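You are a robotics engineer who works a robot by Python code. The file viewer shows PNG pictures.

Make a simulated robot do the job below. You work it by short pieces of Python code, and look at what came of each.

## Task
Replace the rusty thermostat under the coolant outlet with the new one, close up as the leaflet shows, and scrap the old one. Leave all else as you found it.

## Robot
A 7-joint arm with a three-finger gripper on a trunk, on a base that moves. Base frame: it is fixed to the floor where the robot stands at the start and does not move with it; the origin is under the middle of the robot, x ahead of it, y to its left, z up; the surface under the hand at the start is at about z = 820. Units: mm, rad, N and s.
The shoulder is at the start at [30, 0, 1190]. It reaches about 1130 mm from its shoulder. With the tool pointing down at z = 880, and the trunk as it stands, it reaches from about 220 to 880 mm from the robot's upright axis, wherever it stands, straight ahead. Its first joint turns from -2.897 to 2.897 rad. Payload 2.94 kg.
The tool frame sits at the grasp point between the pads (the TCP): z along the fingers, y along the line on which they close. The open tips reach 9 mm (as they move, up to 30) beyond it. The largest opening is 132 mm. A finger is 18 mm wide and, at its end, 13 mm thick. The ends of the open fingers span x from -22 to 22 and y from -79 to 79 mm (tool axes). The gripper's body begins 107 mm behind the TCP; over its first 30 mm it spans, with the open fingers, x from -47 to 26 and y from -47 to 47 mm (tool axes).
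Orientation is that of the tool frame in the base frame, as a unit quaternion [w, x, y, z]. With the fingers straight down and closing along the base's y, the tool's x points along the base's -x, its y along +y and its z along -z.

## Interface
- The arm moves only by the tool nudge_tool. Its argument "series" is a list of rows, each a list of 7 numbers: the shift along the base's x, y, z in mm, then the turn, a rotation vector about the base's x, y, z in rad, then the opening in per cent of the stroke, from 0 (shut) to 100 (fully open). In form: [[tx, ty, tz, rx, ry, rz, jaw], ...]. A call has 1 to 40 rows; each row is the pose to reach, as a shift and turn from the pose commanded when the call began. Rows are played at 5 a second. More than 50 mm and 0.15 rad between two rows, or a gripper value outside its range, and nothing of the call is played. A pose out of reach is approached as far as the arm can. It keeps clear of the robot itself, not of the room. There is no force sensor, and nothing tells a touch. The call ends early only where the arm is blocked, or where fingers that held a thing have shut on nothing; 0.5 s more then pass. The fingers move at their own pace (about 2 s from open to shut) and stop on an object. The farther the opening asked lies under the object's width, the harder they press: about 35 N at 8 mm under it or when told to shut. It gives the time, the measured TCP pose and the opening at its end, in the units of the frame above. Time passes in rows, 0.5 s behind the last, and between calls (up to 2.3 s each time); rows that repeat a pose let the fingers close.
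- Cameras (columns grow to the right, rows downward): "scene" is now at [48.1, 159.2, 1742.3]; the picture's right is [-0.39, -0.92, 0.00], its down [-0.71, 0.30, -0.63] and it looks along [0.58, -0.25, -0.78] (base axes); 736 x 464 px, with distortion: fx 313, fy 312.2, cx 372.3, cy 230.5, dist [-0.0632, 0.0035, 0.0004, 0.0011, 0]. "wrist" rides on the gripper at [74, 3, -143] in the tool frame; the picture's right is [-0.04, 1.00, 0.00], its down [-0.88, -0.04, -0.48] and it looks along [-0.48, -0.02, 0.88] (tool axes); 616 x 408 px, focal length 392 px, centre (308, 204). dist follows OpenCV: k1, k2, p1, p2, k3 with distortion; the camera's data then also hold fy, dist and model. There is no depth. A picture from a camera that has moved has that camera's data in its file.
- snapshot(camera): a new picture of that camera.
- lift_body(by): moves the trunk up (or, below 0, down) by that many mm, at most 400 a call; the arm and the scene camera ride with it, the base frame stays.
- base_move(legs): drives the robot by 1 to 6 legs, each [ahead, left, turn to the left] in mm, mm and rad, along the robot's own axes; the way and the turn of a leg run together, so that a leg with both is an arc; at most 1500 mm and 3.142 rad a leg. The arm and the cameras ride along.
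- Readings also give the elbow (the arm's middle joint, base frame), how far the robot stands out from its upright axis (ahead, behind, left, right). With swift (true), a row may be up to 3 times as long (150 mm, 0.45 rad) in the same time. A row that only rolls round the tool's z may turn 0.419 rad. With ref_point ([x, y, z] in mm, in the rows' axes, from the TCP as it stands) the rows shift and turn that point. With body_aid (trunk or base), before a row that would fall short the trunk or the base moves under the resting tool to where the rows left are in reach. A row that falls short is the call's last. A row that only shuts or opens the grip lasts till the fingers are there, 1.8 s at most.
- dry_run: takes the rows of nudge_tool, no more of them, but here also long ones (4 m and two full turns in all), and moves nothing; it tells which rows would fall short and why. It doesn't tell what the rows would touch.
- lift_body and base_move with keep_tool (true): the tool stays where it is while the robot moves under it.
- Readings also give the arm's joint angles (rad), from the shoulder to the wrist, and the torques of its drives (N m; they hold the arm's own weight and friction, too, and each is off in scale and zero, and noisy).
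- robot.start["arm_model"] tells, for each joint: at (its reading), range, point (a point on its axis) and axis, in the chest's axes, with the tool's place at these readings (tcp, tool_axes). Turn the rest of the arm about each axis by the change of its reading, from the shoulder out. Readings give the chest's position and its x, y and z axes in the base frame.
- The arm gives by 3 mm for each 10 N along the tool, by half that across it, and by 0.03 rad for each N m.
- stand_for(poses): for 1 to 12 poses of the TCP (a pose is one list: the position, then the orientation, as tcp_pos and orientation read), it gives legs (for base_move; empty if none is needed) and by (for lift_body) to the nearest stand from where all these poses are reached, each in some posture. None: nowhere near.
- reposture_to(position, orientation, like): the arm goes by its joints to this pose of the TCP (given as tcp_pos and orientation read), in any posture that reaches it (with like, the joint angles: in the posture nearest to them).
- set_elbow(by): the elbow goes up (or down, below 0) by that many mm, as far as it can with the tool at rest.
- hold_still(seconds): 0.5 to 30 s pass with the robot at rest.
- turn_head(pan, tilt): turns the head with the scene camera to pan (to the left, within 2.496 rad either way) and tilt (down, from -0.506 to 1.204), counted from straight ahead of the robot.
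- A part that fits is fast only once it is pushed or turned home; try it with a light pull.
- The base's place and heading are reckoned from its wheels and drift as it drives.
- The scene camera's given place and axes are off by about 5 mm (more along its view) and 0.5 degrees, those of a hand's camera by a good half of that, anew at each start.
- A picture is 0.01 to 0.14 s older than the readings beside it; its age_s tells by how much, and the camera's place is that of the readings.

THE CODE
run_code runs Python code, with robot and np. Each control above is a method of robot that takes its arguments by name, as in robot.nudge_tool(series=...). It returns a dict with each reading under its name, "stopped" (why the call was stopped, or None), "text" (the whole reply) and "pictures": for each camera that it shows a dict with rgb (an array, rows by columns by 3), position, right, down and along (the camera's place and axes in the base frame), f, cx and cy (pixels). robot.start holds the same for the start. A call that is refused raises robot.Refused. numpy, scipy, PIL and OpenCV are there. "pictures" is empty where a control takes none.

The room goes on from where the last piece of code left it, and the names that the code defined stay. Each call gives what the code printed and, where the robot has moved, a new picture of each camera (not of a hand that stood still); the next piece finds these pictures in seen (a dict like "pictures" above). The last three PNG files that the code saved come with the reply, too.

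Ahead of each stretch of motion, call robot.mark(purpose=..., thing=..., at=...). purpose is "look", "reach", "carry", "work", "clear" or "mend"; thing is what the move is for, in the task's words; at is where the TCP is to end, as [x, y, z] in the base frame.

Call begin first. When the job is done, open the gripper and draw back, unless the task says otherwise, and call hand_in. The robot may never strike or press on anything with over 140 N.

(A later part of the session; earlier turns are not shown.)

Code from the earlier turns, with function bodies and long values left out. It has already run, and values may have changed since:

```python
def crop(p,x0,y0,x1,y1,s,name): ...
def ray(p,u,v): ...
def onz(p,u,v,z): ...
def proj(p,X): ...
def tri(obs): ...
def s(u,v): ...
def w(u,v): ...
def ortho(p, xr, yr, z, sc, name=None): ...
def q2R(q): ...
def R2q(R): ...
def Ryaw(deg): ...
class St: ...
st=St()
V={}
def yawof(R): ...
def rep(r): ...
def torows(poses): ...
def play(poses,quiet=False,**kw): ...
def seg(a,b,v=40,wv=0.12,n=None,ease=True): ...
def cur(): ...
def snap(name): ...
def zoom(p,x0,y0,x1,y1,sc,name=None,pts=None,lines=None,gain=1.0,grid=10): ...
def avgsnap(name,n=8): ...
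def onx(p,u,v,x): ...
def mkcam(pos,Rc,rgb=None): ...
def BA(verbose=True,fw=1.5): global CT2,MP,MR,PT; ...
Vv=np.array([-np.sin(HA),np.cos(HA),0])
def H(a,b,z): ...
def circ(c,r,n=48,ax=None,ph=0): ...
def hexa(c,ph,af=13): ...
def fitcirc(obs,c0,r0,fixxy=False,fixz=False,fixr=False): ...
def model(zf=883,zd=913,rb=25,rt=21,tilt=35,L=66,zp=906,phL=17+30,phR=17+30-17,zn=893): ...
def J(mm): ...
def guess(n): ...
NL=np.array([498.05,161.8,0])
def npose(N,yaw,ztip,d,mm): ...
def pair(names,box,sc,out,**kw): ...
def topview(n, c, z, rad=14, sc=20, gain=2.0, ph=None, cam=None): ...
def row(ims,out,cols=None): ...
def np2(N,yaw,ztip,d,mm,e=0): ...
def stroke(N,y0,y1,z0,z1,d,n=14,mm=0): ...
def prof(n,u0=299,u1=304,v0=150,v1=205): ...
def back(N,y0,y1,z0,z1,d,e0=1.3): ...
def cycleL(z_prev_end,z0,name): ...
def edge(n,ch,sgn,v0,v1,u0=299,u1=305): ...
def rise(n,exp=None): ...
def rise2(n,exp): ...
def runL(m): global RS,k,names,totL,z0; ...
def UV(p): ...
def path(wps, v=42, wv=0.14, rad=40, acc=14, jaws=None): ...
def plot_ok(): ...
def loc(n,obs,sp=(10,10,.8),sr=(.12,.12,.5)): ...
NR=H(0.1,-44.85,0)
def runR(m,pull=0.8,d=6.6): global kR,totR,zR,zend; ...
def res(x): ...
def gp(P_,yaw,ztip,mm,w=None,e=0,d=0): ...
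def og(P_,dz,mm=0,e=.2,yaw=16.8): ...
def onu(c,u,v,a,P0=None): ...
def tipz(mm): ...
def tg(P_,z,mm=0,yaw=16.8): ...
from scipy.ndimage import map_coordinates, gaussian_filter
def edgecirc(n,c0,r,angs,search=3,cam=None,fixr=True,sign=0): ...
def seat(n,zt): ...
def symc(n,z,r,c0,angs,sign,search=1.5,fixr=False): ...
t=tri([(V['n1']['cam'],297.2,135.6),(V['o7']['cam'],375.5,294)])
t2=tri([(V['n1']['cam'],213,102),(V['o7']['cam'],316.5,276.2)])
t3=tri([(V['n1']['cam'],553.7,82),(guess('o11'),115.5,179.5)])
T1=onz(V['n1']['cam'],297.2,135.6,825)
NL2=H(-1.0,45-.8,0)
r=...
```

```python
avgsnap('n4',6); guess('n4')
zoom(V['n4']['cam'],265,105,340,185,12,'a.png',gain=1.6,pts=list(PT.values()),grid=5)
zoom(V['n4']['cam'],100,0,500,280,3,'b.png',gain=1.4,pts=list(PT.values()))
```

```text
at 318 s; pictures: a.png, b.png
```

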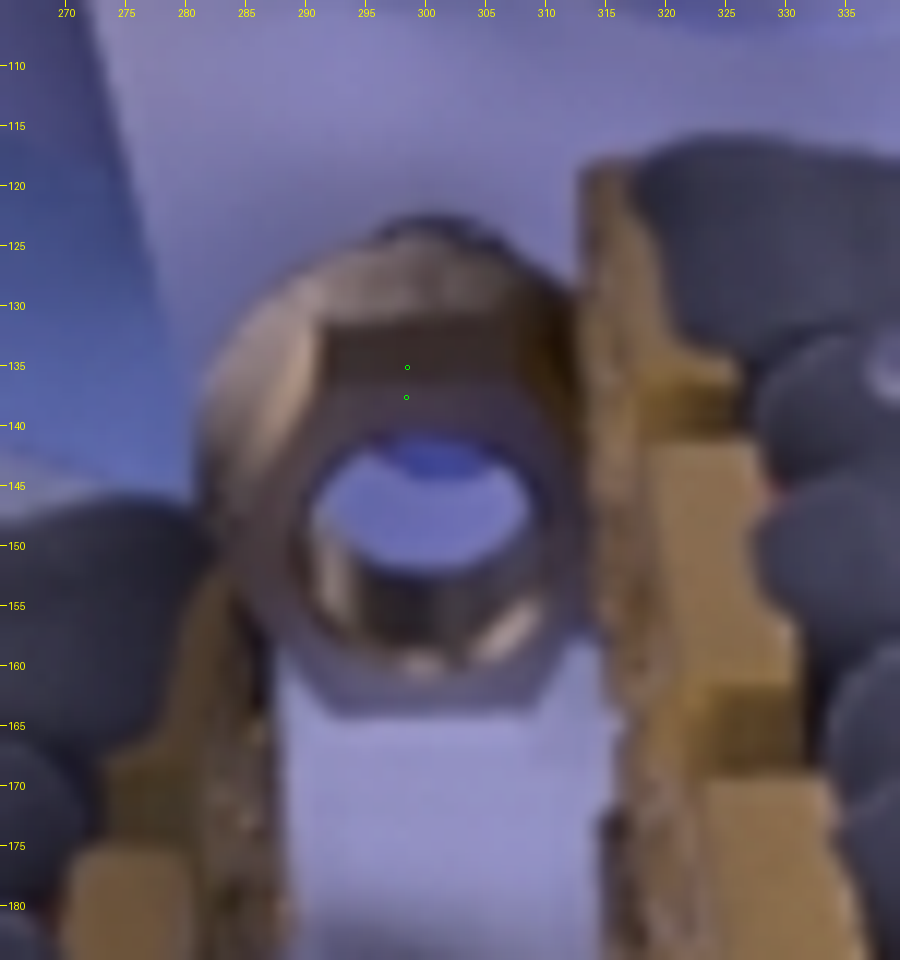

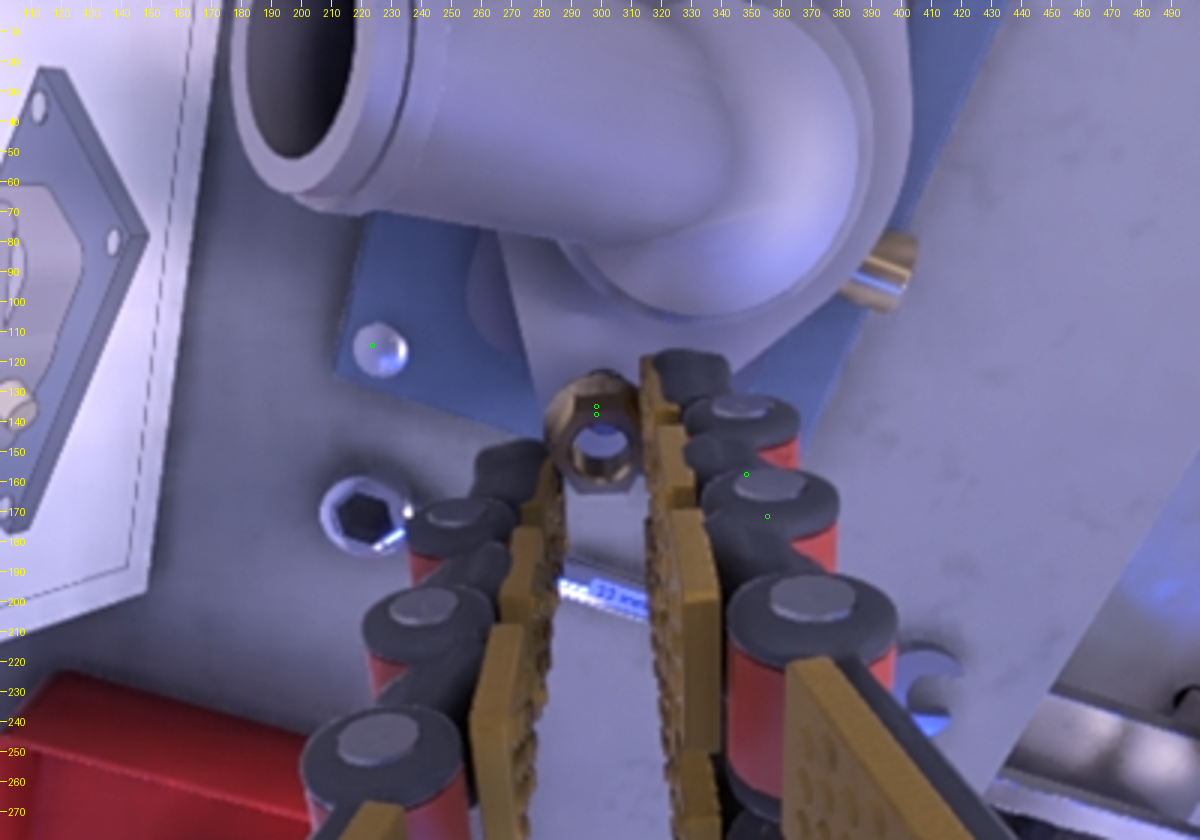

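```python
c=V['n4']['cam']; xh=st.R.apply([1,0,0])
stud=onz(c,301,144.7,896.2)+3.3*xh; hole=onz(c,300.5,122.4,882.3)-4.6*xh
top=onz(c,299.8,150.7,920.8); bot=onz(c,299.8,152.2,910.8)+4.4*xh; fl=onz(c,299.3,124.3,910.8)-9*xh
for n,p_ in(('stud',stud),('hole',hole),('nut top',top),('nut bot',bot),('flange',fl)): print(n,UV(p_))
print('by screw',UV(onz(c,226.3,116,826.4))-UV(PT['scrBL']))
off=stud-(top+bot+fl)/3; off[2]=0; print(off)
NL2=NL2+off
r=play([np2(NL2,129,z,-6.5,0) for z in(912,907,903,901,899.5,898)]); avgsnap('n5',4)
pair(['n4','n5'],(265,115,340,185),8,'a.png',gain=1.8)
```

```text
stud [ -1.13  44.89 896.2 ]
hole [ -1.3   45.38 882.3 ]
nut top [  0.03  42.18 920.8 ]
nut bot [  0.26  42.49 910.8 ]
flange [ -0.07  42.16 910.8 ]
by screw [-1.85  0.24 -0.02]
[-1.9   2.15  0.  ]
t 319.1 stop None tcp [492.5, 166.6, 930.3] err [ 1.17 -1.35  2.7 ] rot err deg [0.15 0.31 0.07] yaw 129.1 w 12.8
   q [-0.679, 0.257, 0.639, 1.644, 0.007, 0.599, -1.578] tau [0.06, -24.41, -21.07, -7.5, 0.02, -0.23, -0.04]
at 319 s; pictures: scene, wrist, a.png
```

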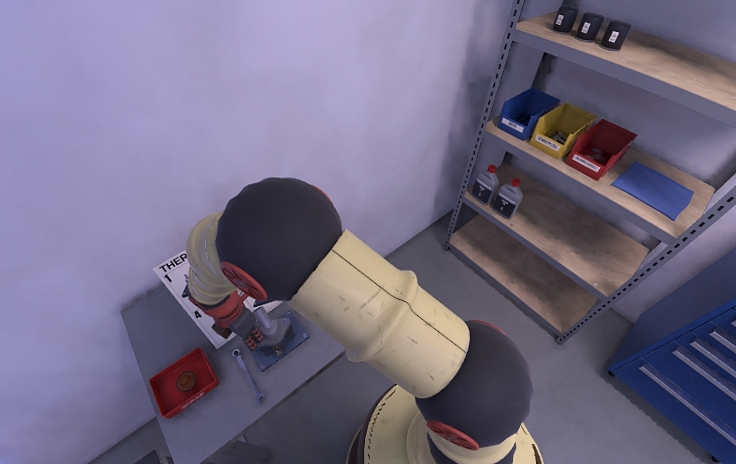

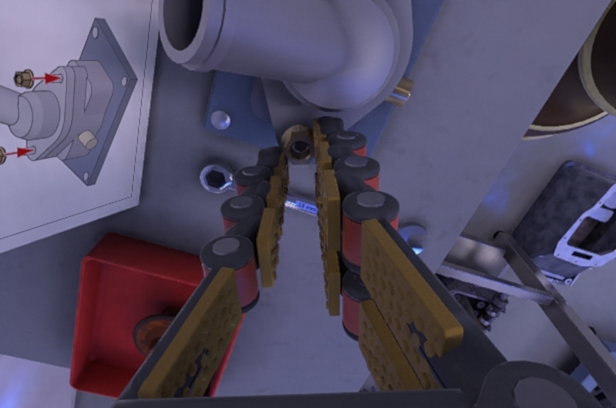

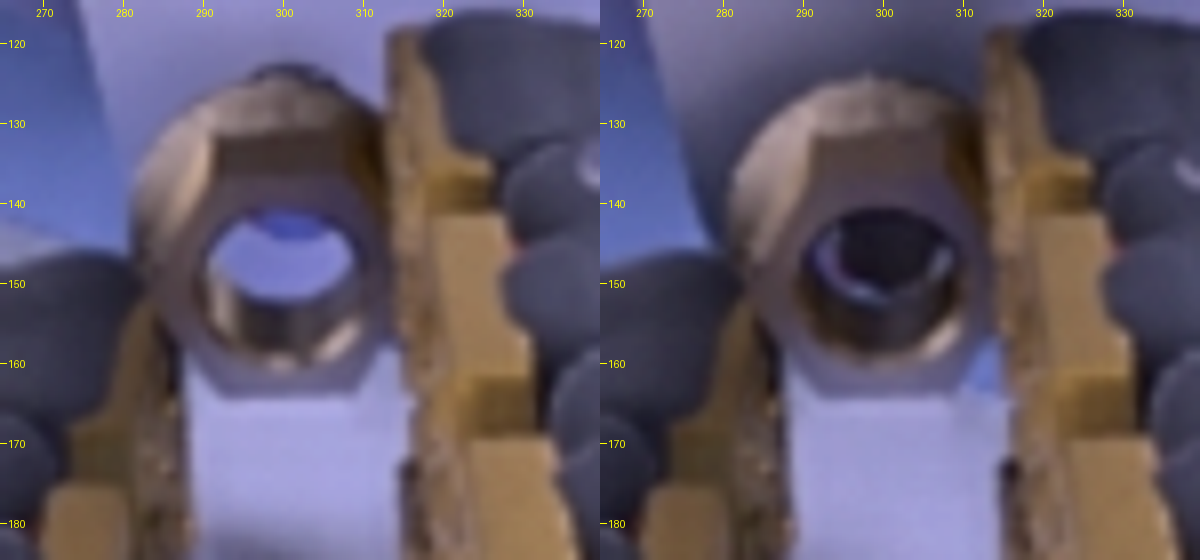

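```python
SL=stud.copy(); rel=st.R.inv().apply(st.p-SL); d0,e0=rel[0],rel[1]; print(d0,e0)
r=play([np2(SL,129,z,d0,0,e0) for z in(896,894,892.3,891.2)]); avgsnap('n6',4)
robot.mark(purpose='work',thing='left nut: screw on',at=list(np2(SL,20,887,-6.5,0)[0]))
r=play([np2(SL,y,891.2-.4*i/9,d0,0,e0) for i,y in enumerate(np.linspace(129,20,11)[1:])]); avgsnap('n7',4)
pair(['n5','n6','n7'],(275,115,325,175),8,'a.png',gain=1.8)
```

```text
-8.686442257949786 0.27063128300217987
t 320.0 stop None tcp [492.4, 165.9, 923.2] err [ 1.07 -2.05  2.4 ] rot err deg [0.15 0.31 0.07] yaw 129.1 w 12.8
   q [-0.682, 0.265, 0.644, 1.639, 0.005, 0.59, -1.574] tau [0.6, -23.92, -21.35, -7.79, -0.11, -0.87, -0.07]
t 322.5 stop None tcp [507.3, 161.6, 922.8] err [ 2.22 -2.99  2.4 ] rot err deg [-0.32 -0.17 -0.19] yaw 19.8 w 12.8
   q [-0.665, 0.283, 0.639, 1.616, -0.014, 0.6, 0.333] tau [-2.47, -23.89, -19.41, -6.51, 0.72, -0.29, -0.14]
at 322 s; pictures: scene, wrist, a.png
```

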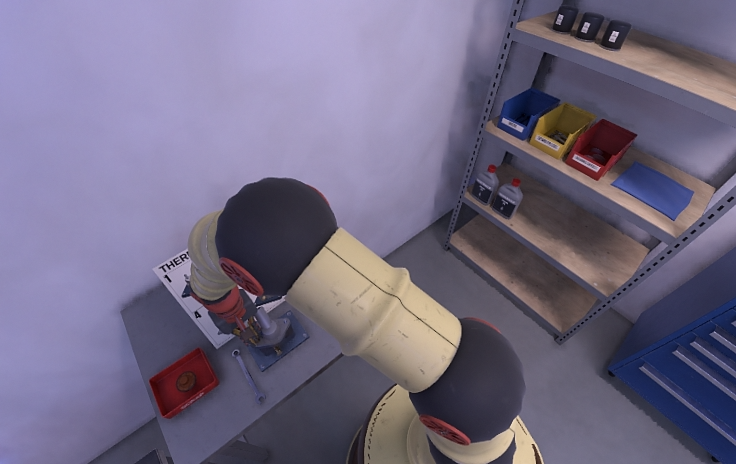

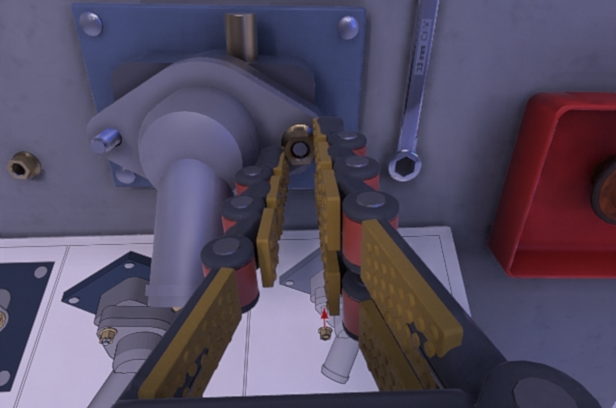

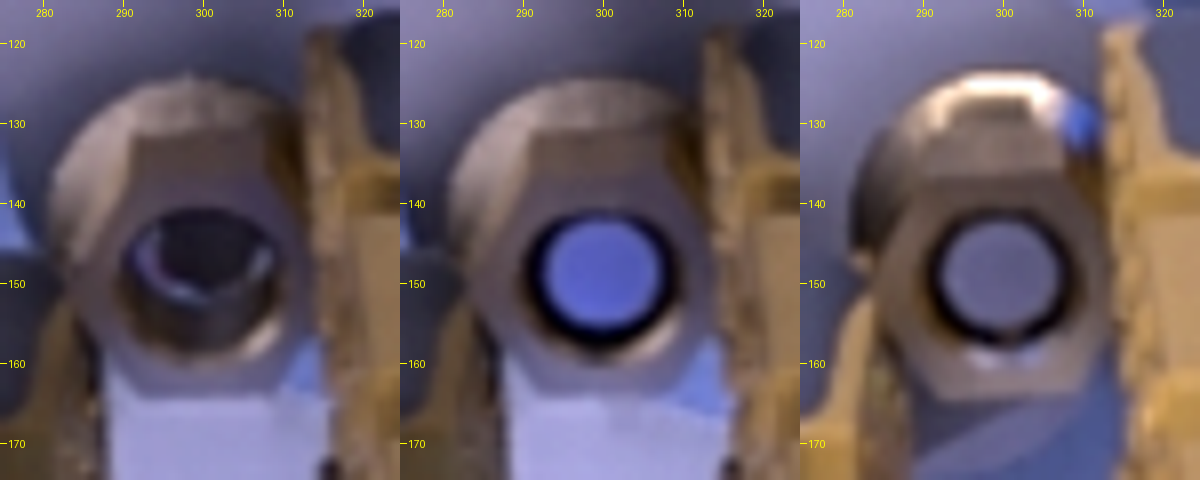

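```python
r=play([np2(SL,20,z,d0,0,e0+.5) for z in(892.5,893.8)]); avgsnap('n8',4)
pair(['n6','n7','n8'],(275,115,325,175),8,'a.png',gain=1.8)
```

```text
t 323.0 stop None tcp [507.3, 161.7, 922.8] err [ 2.4  -3.36 -0.6 ] rot err deg [-0.5  -0.44 -0.3 ] yaw 19.7 w 12.8
   q [-0.667, 0.283, 0.637, 1.616, -0.019, 0.6, 0.339] tau [-3.75, -27.7, -21.88, -6.73, 1.0, -0.23, 0.11]
at 323 s; pictures: scene, wrist, a.png
```

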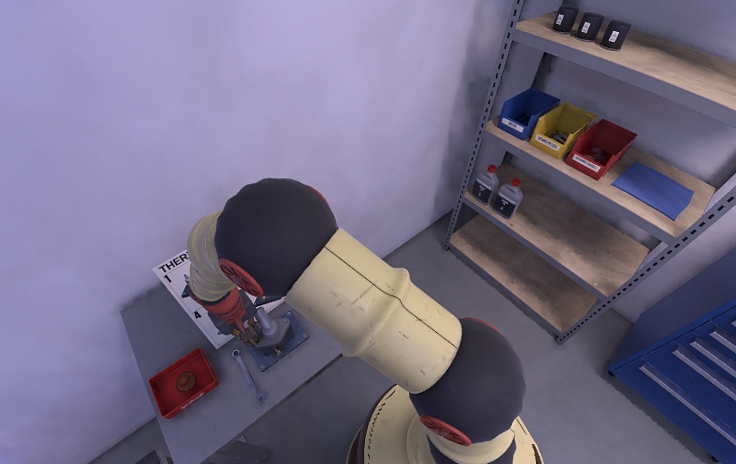

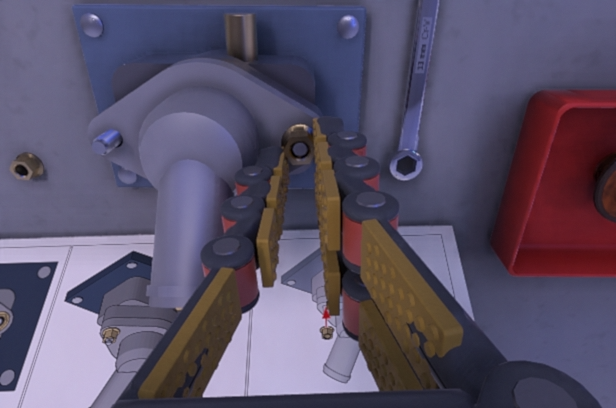

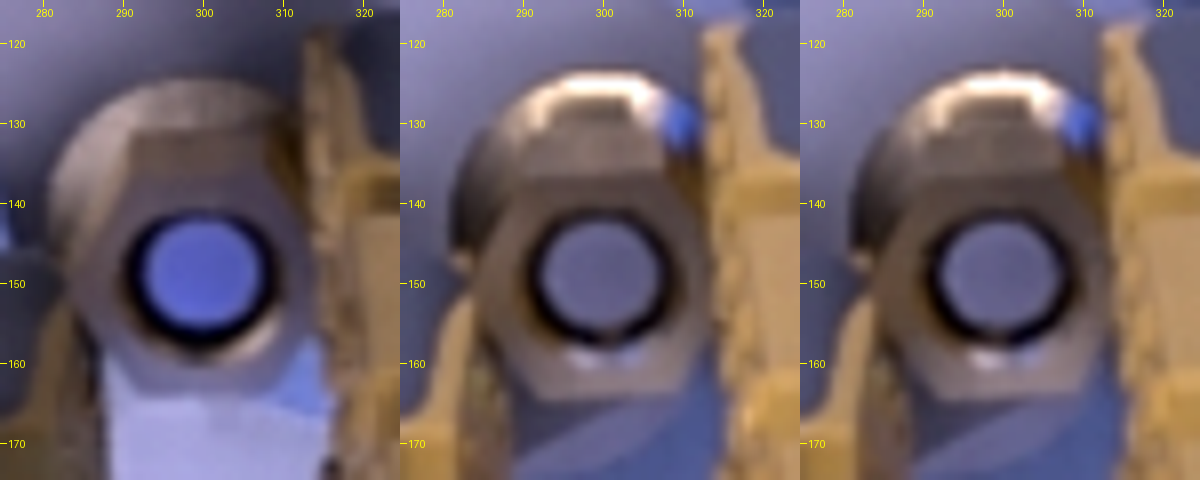

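```python
SL=H(-1.15,44.25,0)
def depth(n):
    # stud centre minus nut far edge, in px
    far=edge(n,1,0,160,172,297,303) if False else None
def cyc(N,ya,yb,zp,z,d,n=9,first=None):
    ps=back(N,yb,ya,zp,z,d)
    if first is not None:
        ps=[np2(N,yb,zp,first,0)]+[np2(N,yb,zp,first,17,e) for e in(0,.8,1.3)]+ps[3:]
    return ps+[np2(N,ya,z,d,0)]+[np2(N,ya+(yb-ya)*t,z-.4*t,d,0) for t in np.linspace(0,1,n+1)[1:]]
zL=891.4; kL=1
r=play(cyc(SL,129,20,891,zL,-6.5,first=d0)); kL+=1; avgsnap(f'L{kL}',4)
for i in range(3):
    assert 12.3<r['gripper_width']<14
    r=play(cyc(SL,129,20,zL-.4,zL-.417,-6.5)); zL-=.417; kL+=1; avgsnap(f'L{kL}',4)
pair(['n7']+[f'L{i}' for i in range(2,kL+1)],(277,120,325,178),5,'a.png',gain=1.8)
```

```text
t 330.0 stop None tcp [505.4, 160.9, 923.0] err [ 2.13 -2.07  2.4 ] rot err deg [-0.07 -0.25 -0.19] yaw 19.8 w 13.1
   q [-0.661, 0.276, 0.642, 1.625, -0.002, 0.592, 0.318] tau [0.99, -24.83, -20.67, -6.19, -0.09, 0.54, -0.15]
t 336.7 stop None tcp [505.5, 160.9, 922.5] err [ 2.23 -2.07  2.32] rot err deg [-0.15  0.21 -0.3 ] yaw 19.7 w 12.5
   q [-0.66, 0.279, 0.642, 1.62, 0.002, 0.599, 0.318] tau [0.54, -25.47, -20.77, -7.2, -0.43, 0.1, -0.1]
t 343.2 stop None tcp [503.7, 160.7, 923.0] err [ 0.43 -2.27  3.23] rot err deg [-0.27  0.19 -0.08] yaw 19.9 w 12.5
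   q [-0.661, 0.279, 0.641, 1.621, -0.003, 0.599, 0.316] tau [0.89, -25.66, -22.07, -9.5, -0.4, -0.85, -0.02]
t 350.1 stop None tcp [503.6, 160.8, 922.7] err [ 0.33 -2.17  3.35] rot err deg [-0.49  0.15 -0.3 ] yaw 19.7 w 13.1
   q [-0.663, 0.283, 0.641, 1.621, -0.009, 0.6, 0.326] tau [-0.51, -26.05, -22.47, -9.58, -0.24, -0.77, 0.03]
at 350 s; pictures: scene, wrist, a.png
```

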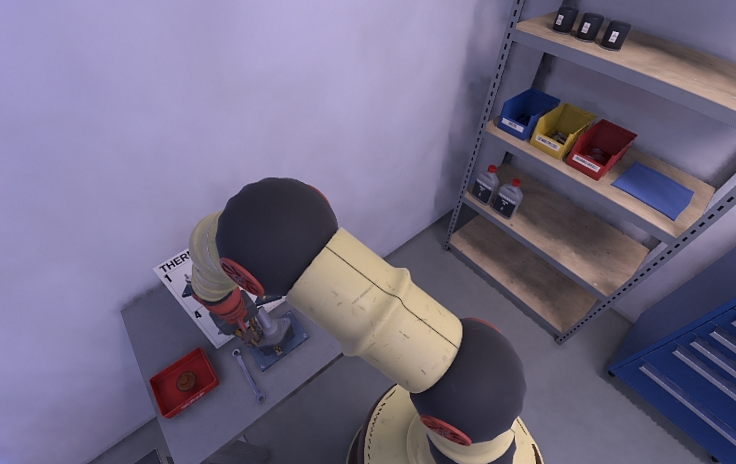

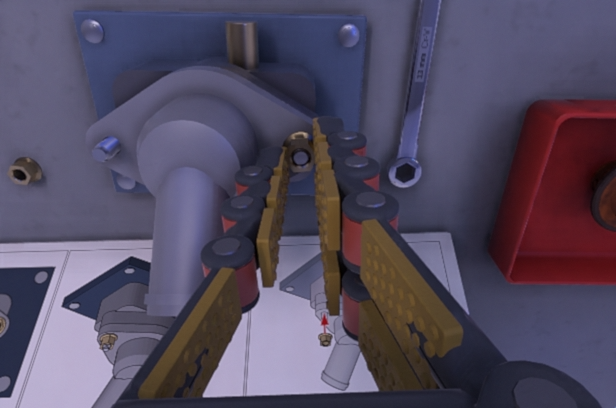

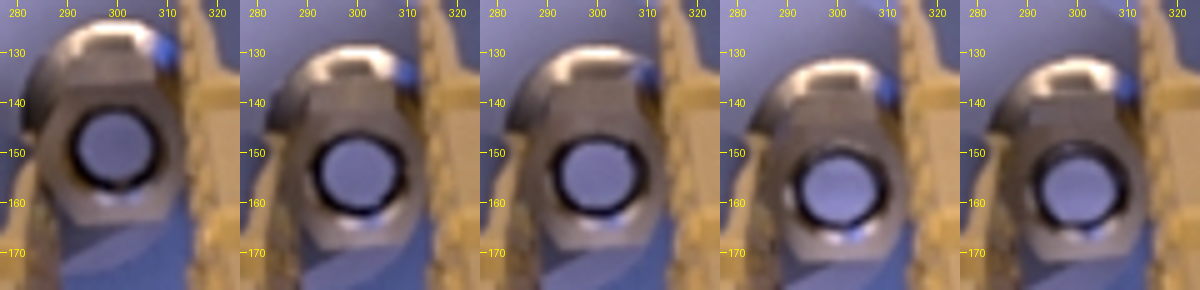

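```python
def ok(r):
    return 12.2<r['gripper_width']<13.8 and abs(r['joint torques'][6])<0.33 and abs(np.degrees((q2R(r['orientation'])*st.R.inv()).as_rotvec()[2]))<0.8
for i in range(8):
    r=play(cyc(SL,129,20,zL-.4,zL-.417,-6.9),quiet=True); zL-=.417; kL+=1; avgsnap(f'L{kL}',4)
    print(kL,round(zL,1),r['gripper_width'],r['tcp_pos'],r['joint torques'],'yaw %.1f'%yawof(q2R(r['orientation'])))
    if not ok(r): break
pair([f'L{i}' for i in (5,7,9,kL-2,kL)],(277,120,325,178),5,'a.png',gain=1.8)
```

```text
6 889.7 12.5 [505.1, 162.0, 920.7] [-0.21, -25.42, -21.4, -7.11, -0.06, -0.2, -0.1] yaw 19.9
7 889.3 13.3 [506.9, 162.7, 920.5] [-0.44, -23.64, -19.2, -6.17, -0.21, -0.23, 0.06] yaw 19.9
8 888.9 13.3 [503.4, 161.2, 921.0] [0.39, -26.79, -22.44, -8.83, -0.3, -1.07, -0.15] yaw 19.8
9 888.5 13.3 [504.7, 161.8, 920.2] [1.24, -26.14, -21.89, -8.64, -0.87, -0.86, -0.25] yaw 19.9
10 888.1 12.9 [504.6, 162.6, 920.7] [1.49, -24.63, -20.82, -8.0, -0.47, -0.88, -0.02] yaw 19.6
11 887.6 13.2 [505.6, 162.9, 919.4] [0.81, -25.86, -22.28, -8.53, -0.59, -0.44, -0.19] yaw 20.0
12 887.2 13.2 [504.6, 161.8, 919.5] [0.99, -26.47, -23.16, -9.6, -0.32, -1.2, 0.01] yaw 19.9
13 886.8 12.8 [506.1, 162.4, 919.3] [0.4, -25.28, -21.94, -7.2, -0.25, 0.2, 0.01] yaw 19.8
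at 404 s; pictures: scene, wrist, a.png
```

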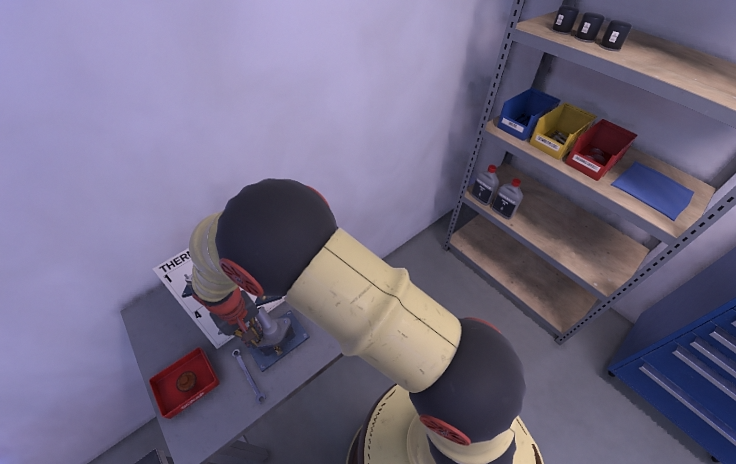

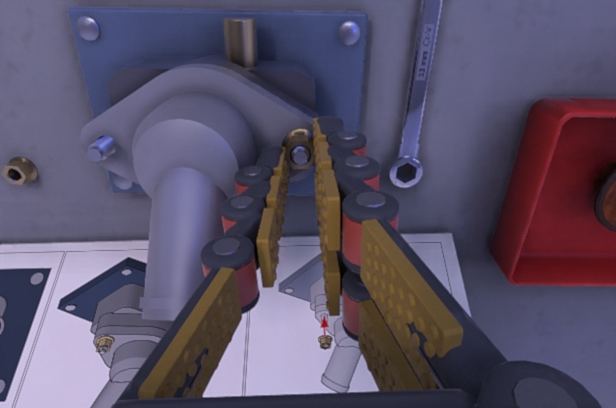

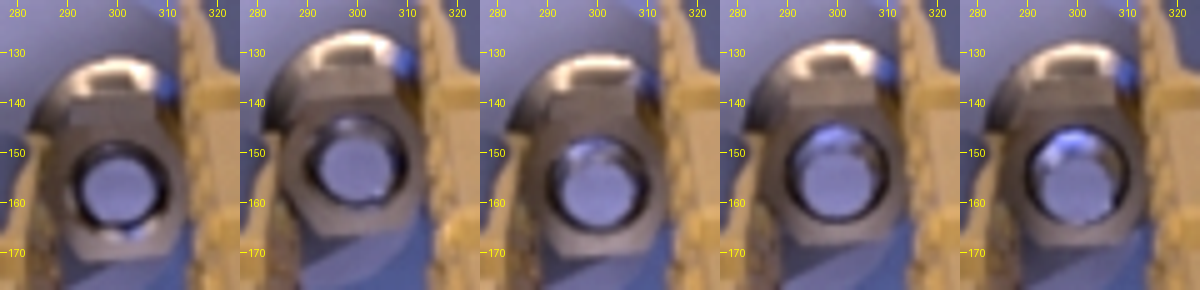

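```python
def fin(N,ya,yb,zp,z,d,tag,steps=3):
    ps=back(N,yb,ya,zp,z,d)+[np2(N,ya,z,d,0)]
    for j in range(steps):
        ps+=[np2(N,ya+(yb-ya)*t,z-.4*t,d,0) for t in np.linspace(j/steps,(j+1)/steps,4)[1:]]
        r=play(ps,quiet=True); ps=[]; avgsnap(f'{tag}_{j}',4); FN.append(f'{tag}_{j}')
        print(tag,j,r['gripper_width'],r['tcp_pos'],r['joint torques'],'yaw %.1f cmd %.1f'%(yawof(q2R(r['orientation'])),yawof(st.R)))
        if not ok(r): return True
    return False
FN=[]
for i in range(3):
    kL+=1; zn=max(zL-.417,886.6); done=fin(SL,129,20,zL-.4,zn,-6.7,f'L{kL}'); zL=zn
    if done: break
pair(FN[-5:],(277,120,325,178),5,'a.png',gain=1.8)
```

```text
L14 0 13.4 [497.6, 165.1, 918.1] [-0.78, -25.75, -22.25, -9.19, 0.01, -1.32, 0.05] yaw 92.6 cmd 92.7
L14 1 13.4 [502.2, 164.2, 917.3] [-0.48, -26.7, -22.56, -9.44, 0.11, -1.68, 0.05] yaw 56.5 cmd 56.3
L14 2 13.4 [504.6, 160.9, 918.7] [0.7, -27.06, -21.98, -9.45, -0.31, -1.73, 0.05] yaw 19.9 cmd 20.0
L15 0 12.7 [498.8, 166.7, 917.7] [1.59, -27.01, -21.3, -6.93, -0.31, 0.22, -0.04] yaw 92.6 cmd 92.7
L15 1 12.7 [502.1, 166.4, 917.2] [0.77, -25.06, -20.35, -6.71, -0.56, 0.04, -0.08] yaw 56.5 cmd 56.3
L15 2 12.7 [505.5, 161.8, 918.6] [1.02, -25.49, -19.66, -6.1, -0.22, 0.33, 0.01] yaw 19.8 cmd 20.0
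L16 0 14.4 [498.3, 166.0, 918.4] [-0.2, -26.08, -22.27, -7.82, 0.31, -0.71, 0.65] yaw 93.4 cmd 92.7
at 426 s; pictures: scene, wrist, a.png
```

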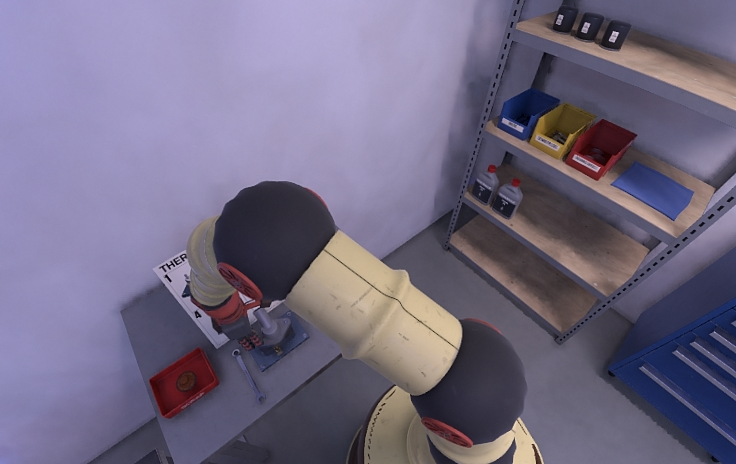

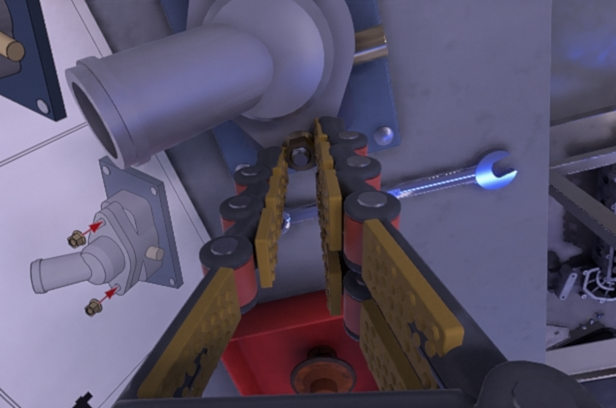

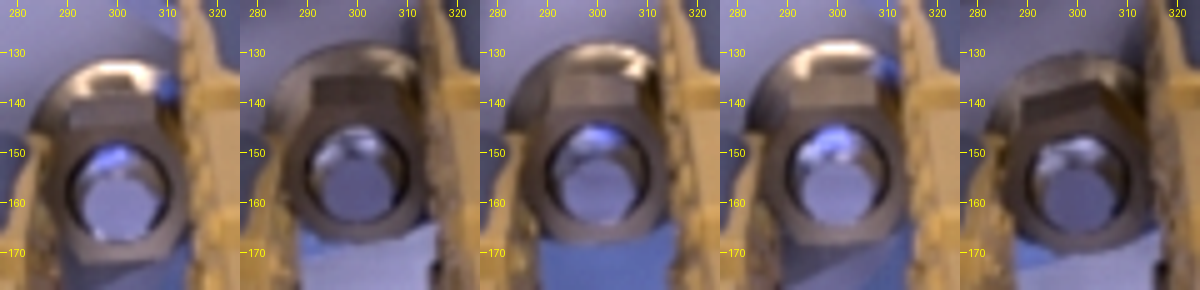

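```python
avgsnap('La',8)
r=play([np2(SL,y,zL-.15,-6.7,0) for y in(88.5,84.5)]); avgsnap('Lb',8)
def nutc(n,z=892.3,N=None):
    guess(n); c,_,e=edgecirc(n,np.array([N[0],N[1],z]),4.6,np.arange(0,360,10),search=1.0,sign=1); return c
row([topview(n,SL,892.3,rad=11,ph=17,gain=2.6) for n in('L15_2','La','Lb')],'a.png')
```

```text
t 426.8 stop None tcp [498.6, 165.6, 918.1] err [ 0.79 -1.82  2.05] rot err deg [-0.01 -0.16  0.56] yaw 85.1 w 14.4
   q [-0.674, 0.276, 0.651, 1.625, 0.0, 0.583, -0.808] tau [1.18, -28.68, -23.98, -9.49, 0.04, -0.46, 0.2]
at 427 s; pictures: scene, wrist, a.png
```

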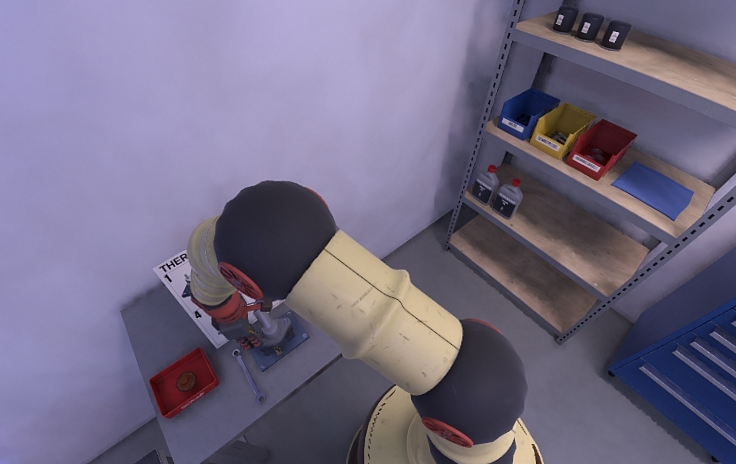

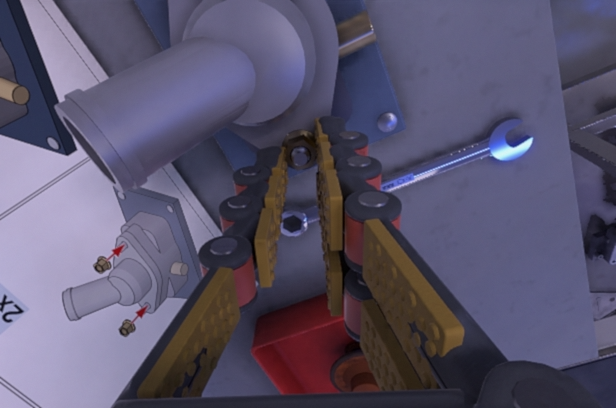

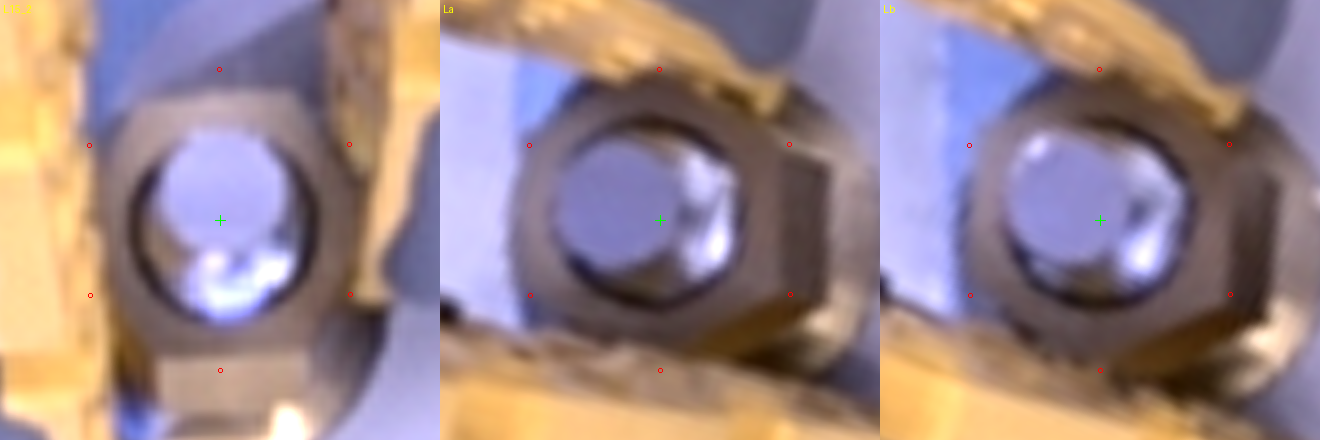

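```python
def hexang(n,N,z=892.3,show=False):
    cam=guess(n); Rm=V[n]['R']; dy=yawof(Rm)-yawof(V[n]['cmd'][1]); dy=(dy+180)%360-180
    sc=10;rad=13; g=(np.arange(2*rad*sc)-rad*sc+.5)/sc; X,Y=np.meshgrid(g,g)
    pts=np.stack([N[0]+X.ravel(),N[1]+Y.ravel(),np.full(X.size,z)],1); uv=proj(cam,pts)
    im=np.log(V[n]['rgb'].astype(float)+10)
    I=[gaussian_filter(map_coordinates(im[...,k],[uv[:,1],uv[:,0]],order=3).reshape(X.shape),2.5) for k in range(3)]
    yh=V[n]['cmd'][1].apply([0,1,0]); rr=np.hypot(X,Y); m=(abs(X*yh[0]+Y*yh[1])<5.2)&(rr>5.4)&(rr<10)
    G=[np.gradient(i) for i in I]; sc_=[]; angs=np.arange(0,60,.25)
    for a in angs:
        tot=0
        for k in range(6):
            t=np.radians(a+30+60*k); nx,ny=np.cos(t),np.sin(t); dn=X*nx+Y*ny; dt=-X*ny+Y*nx
            mm=m&(abs(dt)<4.2)&(dn>5)&(dn<10)
            if mm.sum()<50: continue
            b=(dn[mm]-5)*10; b0=b.astype(int); f=b-b0
            for gy,gx in G:
                w_=(gx*nx+gy*ny)[mm]; h=np.bincount(b0,w_*(1-f),52)+np.bincount(b0+1,w_*f,52); tot+=(gaussian_filter(h,1)**2).sum()
        sc_.append(tot)
    return (angs[np.argmax(sc_)]+dy)%60
for n in('w3','g1','g2','g3','g4','g5','g6','g7'): print(n,round(hexang(n,NL),1),round((yawof(V[n]['R'])+90)%60,1))
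for n in('w7','h0','h1'): print(n,round(hexang(n,NR),1),round((yawof(V[n]['R'])+90)%60,1))
avgsnap('Lc',8)
for n in('L15_0','L15_1','L15_2','L16_0','La','Lb','Lc'): print(n,round(hexang(n,SL),1),round((yawof(V[n]['R'])+90)%60,1))
row([topview(n,SL,892.3,rad=11,ph=17,gain=3) for n in('L16_0','La','Lc')],'a.png')
row([topview(n,NR,892.3,rad=11,ph=47,gain=2) for n in('w7','h0','h1')],'b.png')
```

```text
w3 45.7 17.2
g1 46.7 17.2
g2 43.6 57.1
g3 15.1 22.1
g4 18.2 0.2
g5 20.0 27.3
g6 39.8 44.0
g7 45.6 55.1
w7 12.8 0.1
h0 43.6 55.1
h1 30.6 44.1
L15_0 58.7 2.6
L15_1 27.4 26.5
L15_2 50.3 49.8
L16_0 11.7 3.4
La 11.7 3.4
Lb 5.3 55.1
Lc 7.1 55.1
at 427 s; pictures: a.png, b.png
```

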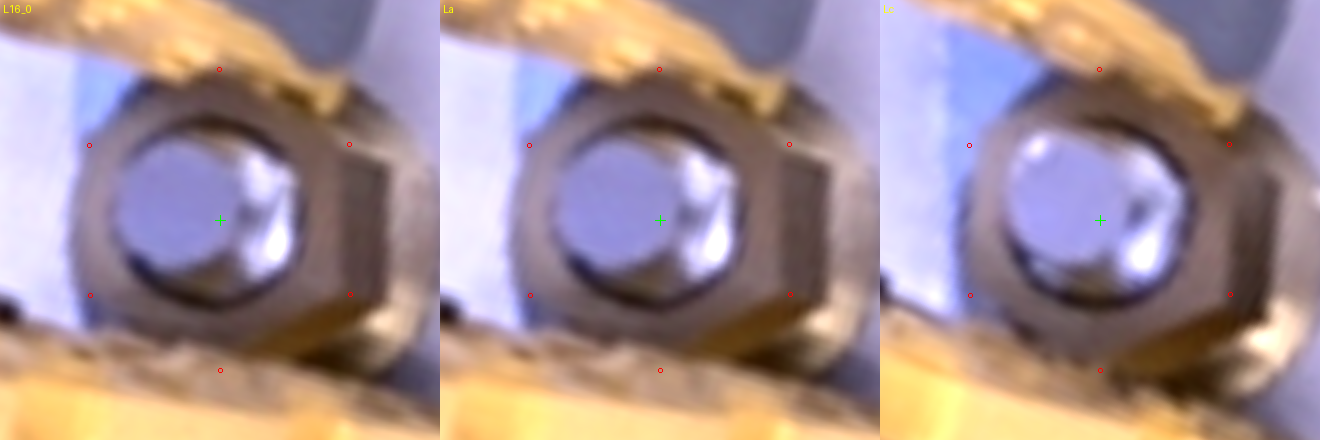

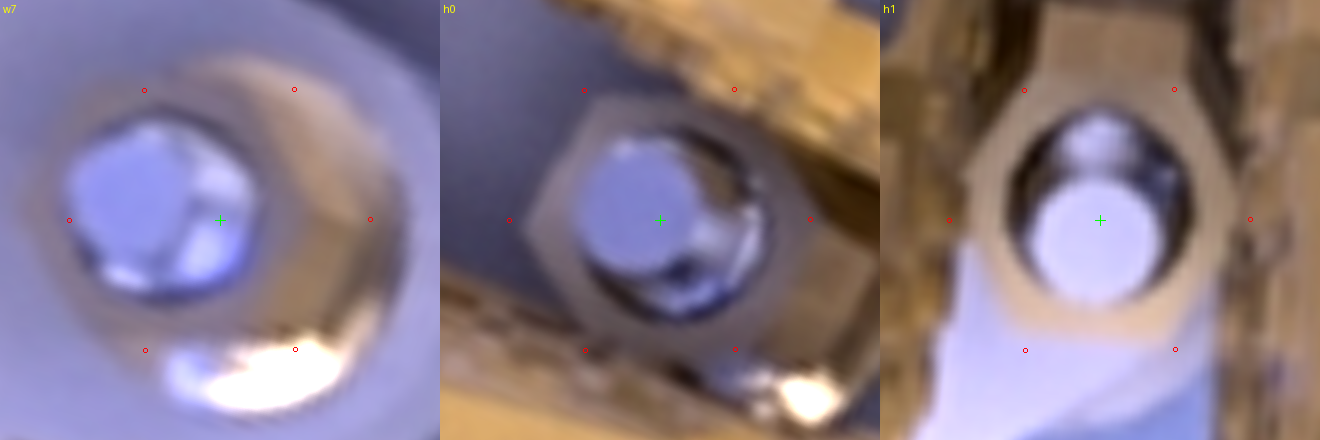

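```python
z=zL-.15
ps=[np2(SL,84.5,z,-6.7,20),np2(SL,93,z,-6.7,20),np2(SL,102,z-.6,-6.7,20),np2(SL,102,z-.6,-6.7,0)]
FN=['Lc']
for i,y in enumerate((97,92,87)):
    r=play(ps+[np2(SL,y+2.5,z-.6,-6.7,0),np2(SL,y,z-.6,-6.7,0)],quiet=True); ps=[]; avgsnap(f'Ld{i}',8); FN.append(f'Ld{i}')
    print(y,r['gripper_width'],r['joint torques'],'yaw %.1f'%yawof(q2R(r['orientation'])),hexang(f'Ld{i}',SL))
row([topview(n,SL,892.3,rad=11,sc=16,ph=17,gain=3) for n in FN],'a.png')
```

```text
97 13.3 [0.69, -26.22, -21.66, -8.66, 0.14, -0.92, 0.26] yaw 97.7 7.203552982182288
92 13.7 [0.57, -25.75, -21.71, -8.29, -0.07, -0.61, 0.34] yaw 92.6 8.343302270211097
87 14.1 [0.53, -25.6, -21.8, -8.39, 0.09, -0.72, 0.6] yaw 87.7 3.481156738045968
at 431 s; pictures: scene, wrist, a.png
```

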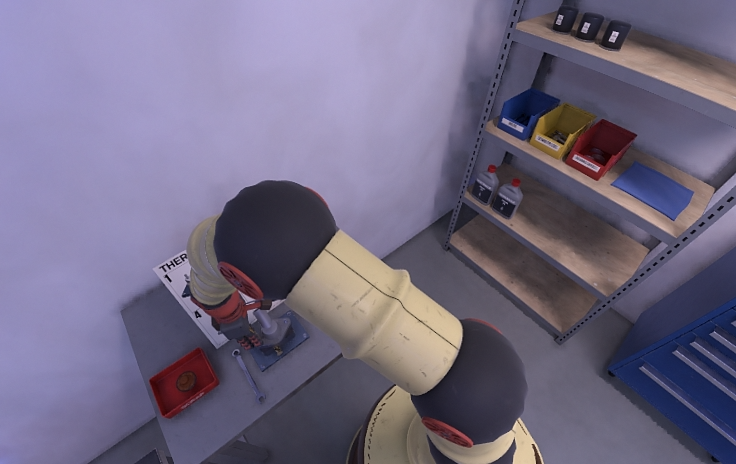

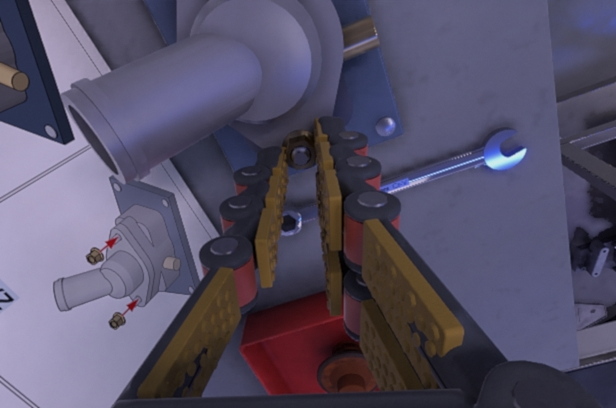

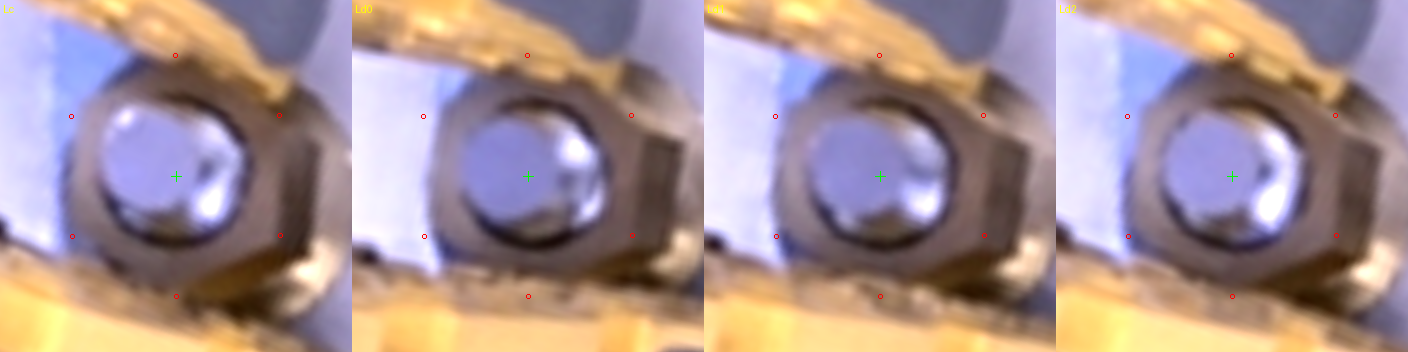

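```python
z=zL-.75
robot.mark(purpose='clear',thing='left nut',at=list(np2(SL,87,915,-6.7,22)[0]))
r=play([np2(SL,87,z,-6.7,22),np2(SL,87,z+8,-6.7,22),np2(SL,87,z+28,-7.5,22)]); avgsnap('Le',6)
T2=H(43.2,-141.8,0)
robot.mark(purpose='reach',thing='right nut on the bench',at=list(np2(T2,9,818.5,-6.5,22)[0]))
r=play(path([np2(H(-8,48,0),80,980,-8,22),np2(H(-5,-80,0),40,980,-6.5,22),np2(T2,9,905,-6.5,22),np2(T2,9,860,-6.5,22)],rad=40,acc=9))
r=robot.base_move(legs=[[float(185*Vv[0]),float(185*Vv[1]),0.0]],keep_tool=True); st.last=r; print(r['robot x, y, heading']); rep(r)
row([topview('Le',SL,892.3,rad=13,ph=17,gain=2.4)],'a.png')
```

```text
t 433.7 stop None tcp [497.8, 166.8, 947.2] err [ 0.24 -1.44  3.75] rot err deg [-0.17 -0.16  0.25] yaw 87.2 w 22.1
   q [-0.677, 0.237, 0.627, 1.639, -0.003, 0.634, -0.843] tau [-0.58, -24.67, -20.37, -7.61, -0.12, -0.24, 0.07]
t 437.3 stop None tcp [600.7, -6.9, 893.3] err [ 0.88 -3.38  3.7 ] rot err deg [-0.46 -0.04  0.29] yaw 9.3 w 22.1
   q [-0.305, 0.335, 0.661, 1.583, -0.012, 0.559, 0.155] tau [-0.75, -26.64, -21.03, -7.28, -0.13, -0.16, 0.04]
[-1.3, 9.1, -0.006]
t 441.5 stop None tcp [601.3, -8.5, 893.9] err [ 1.48 -4.98  4.3 ] rot err deg [-0.34 -0.03 -0.05] yaw 8.9 w 22.1
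   q [0.024, 0.393, 0.634, 1.511, -0.01, 0.599, -0.176] tau [-0.14, -27.68, -21.57, -7.52, -0.14, -0.1, -0.02]
at 442 s; pictures: scene, wrist, a.png
```

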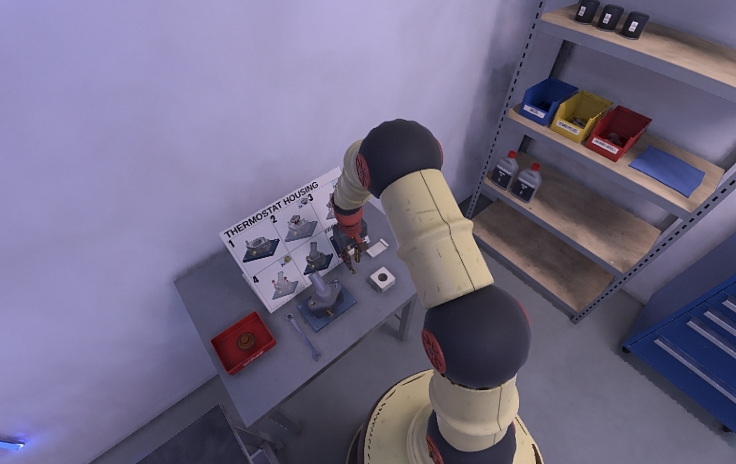

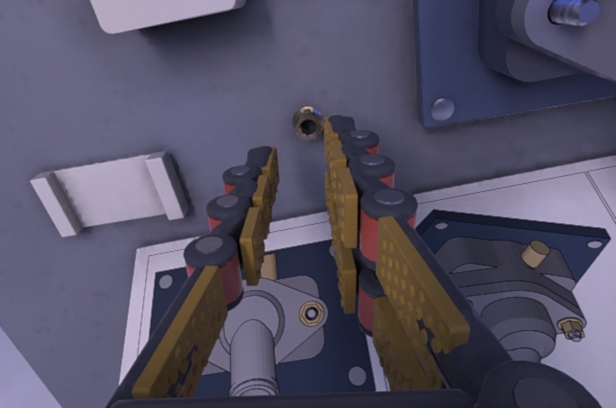

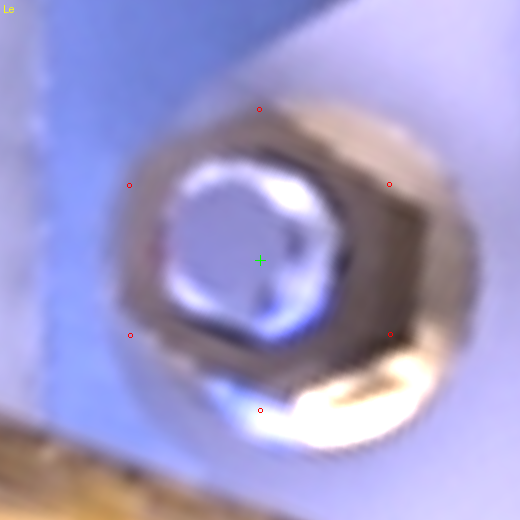

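```python
avgsnap('m1',6); guess('m1')
zoom(V['m1']['cam'],0,0,616,260,2,'a.png',gain=1.3,pts=list(PT.values()))
zoom(V['m1']['cam'],265,85,340,160,10,'b.png',gain=1.6,grid=5)
zoom(V['m1']['cam'],380,0,560,150,6,'c.png',gain=1.6,pts=list(PT.values()))
```

```text
at 442 s; pictures: a.png, b.png, c.png
```

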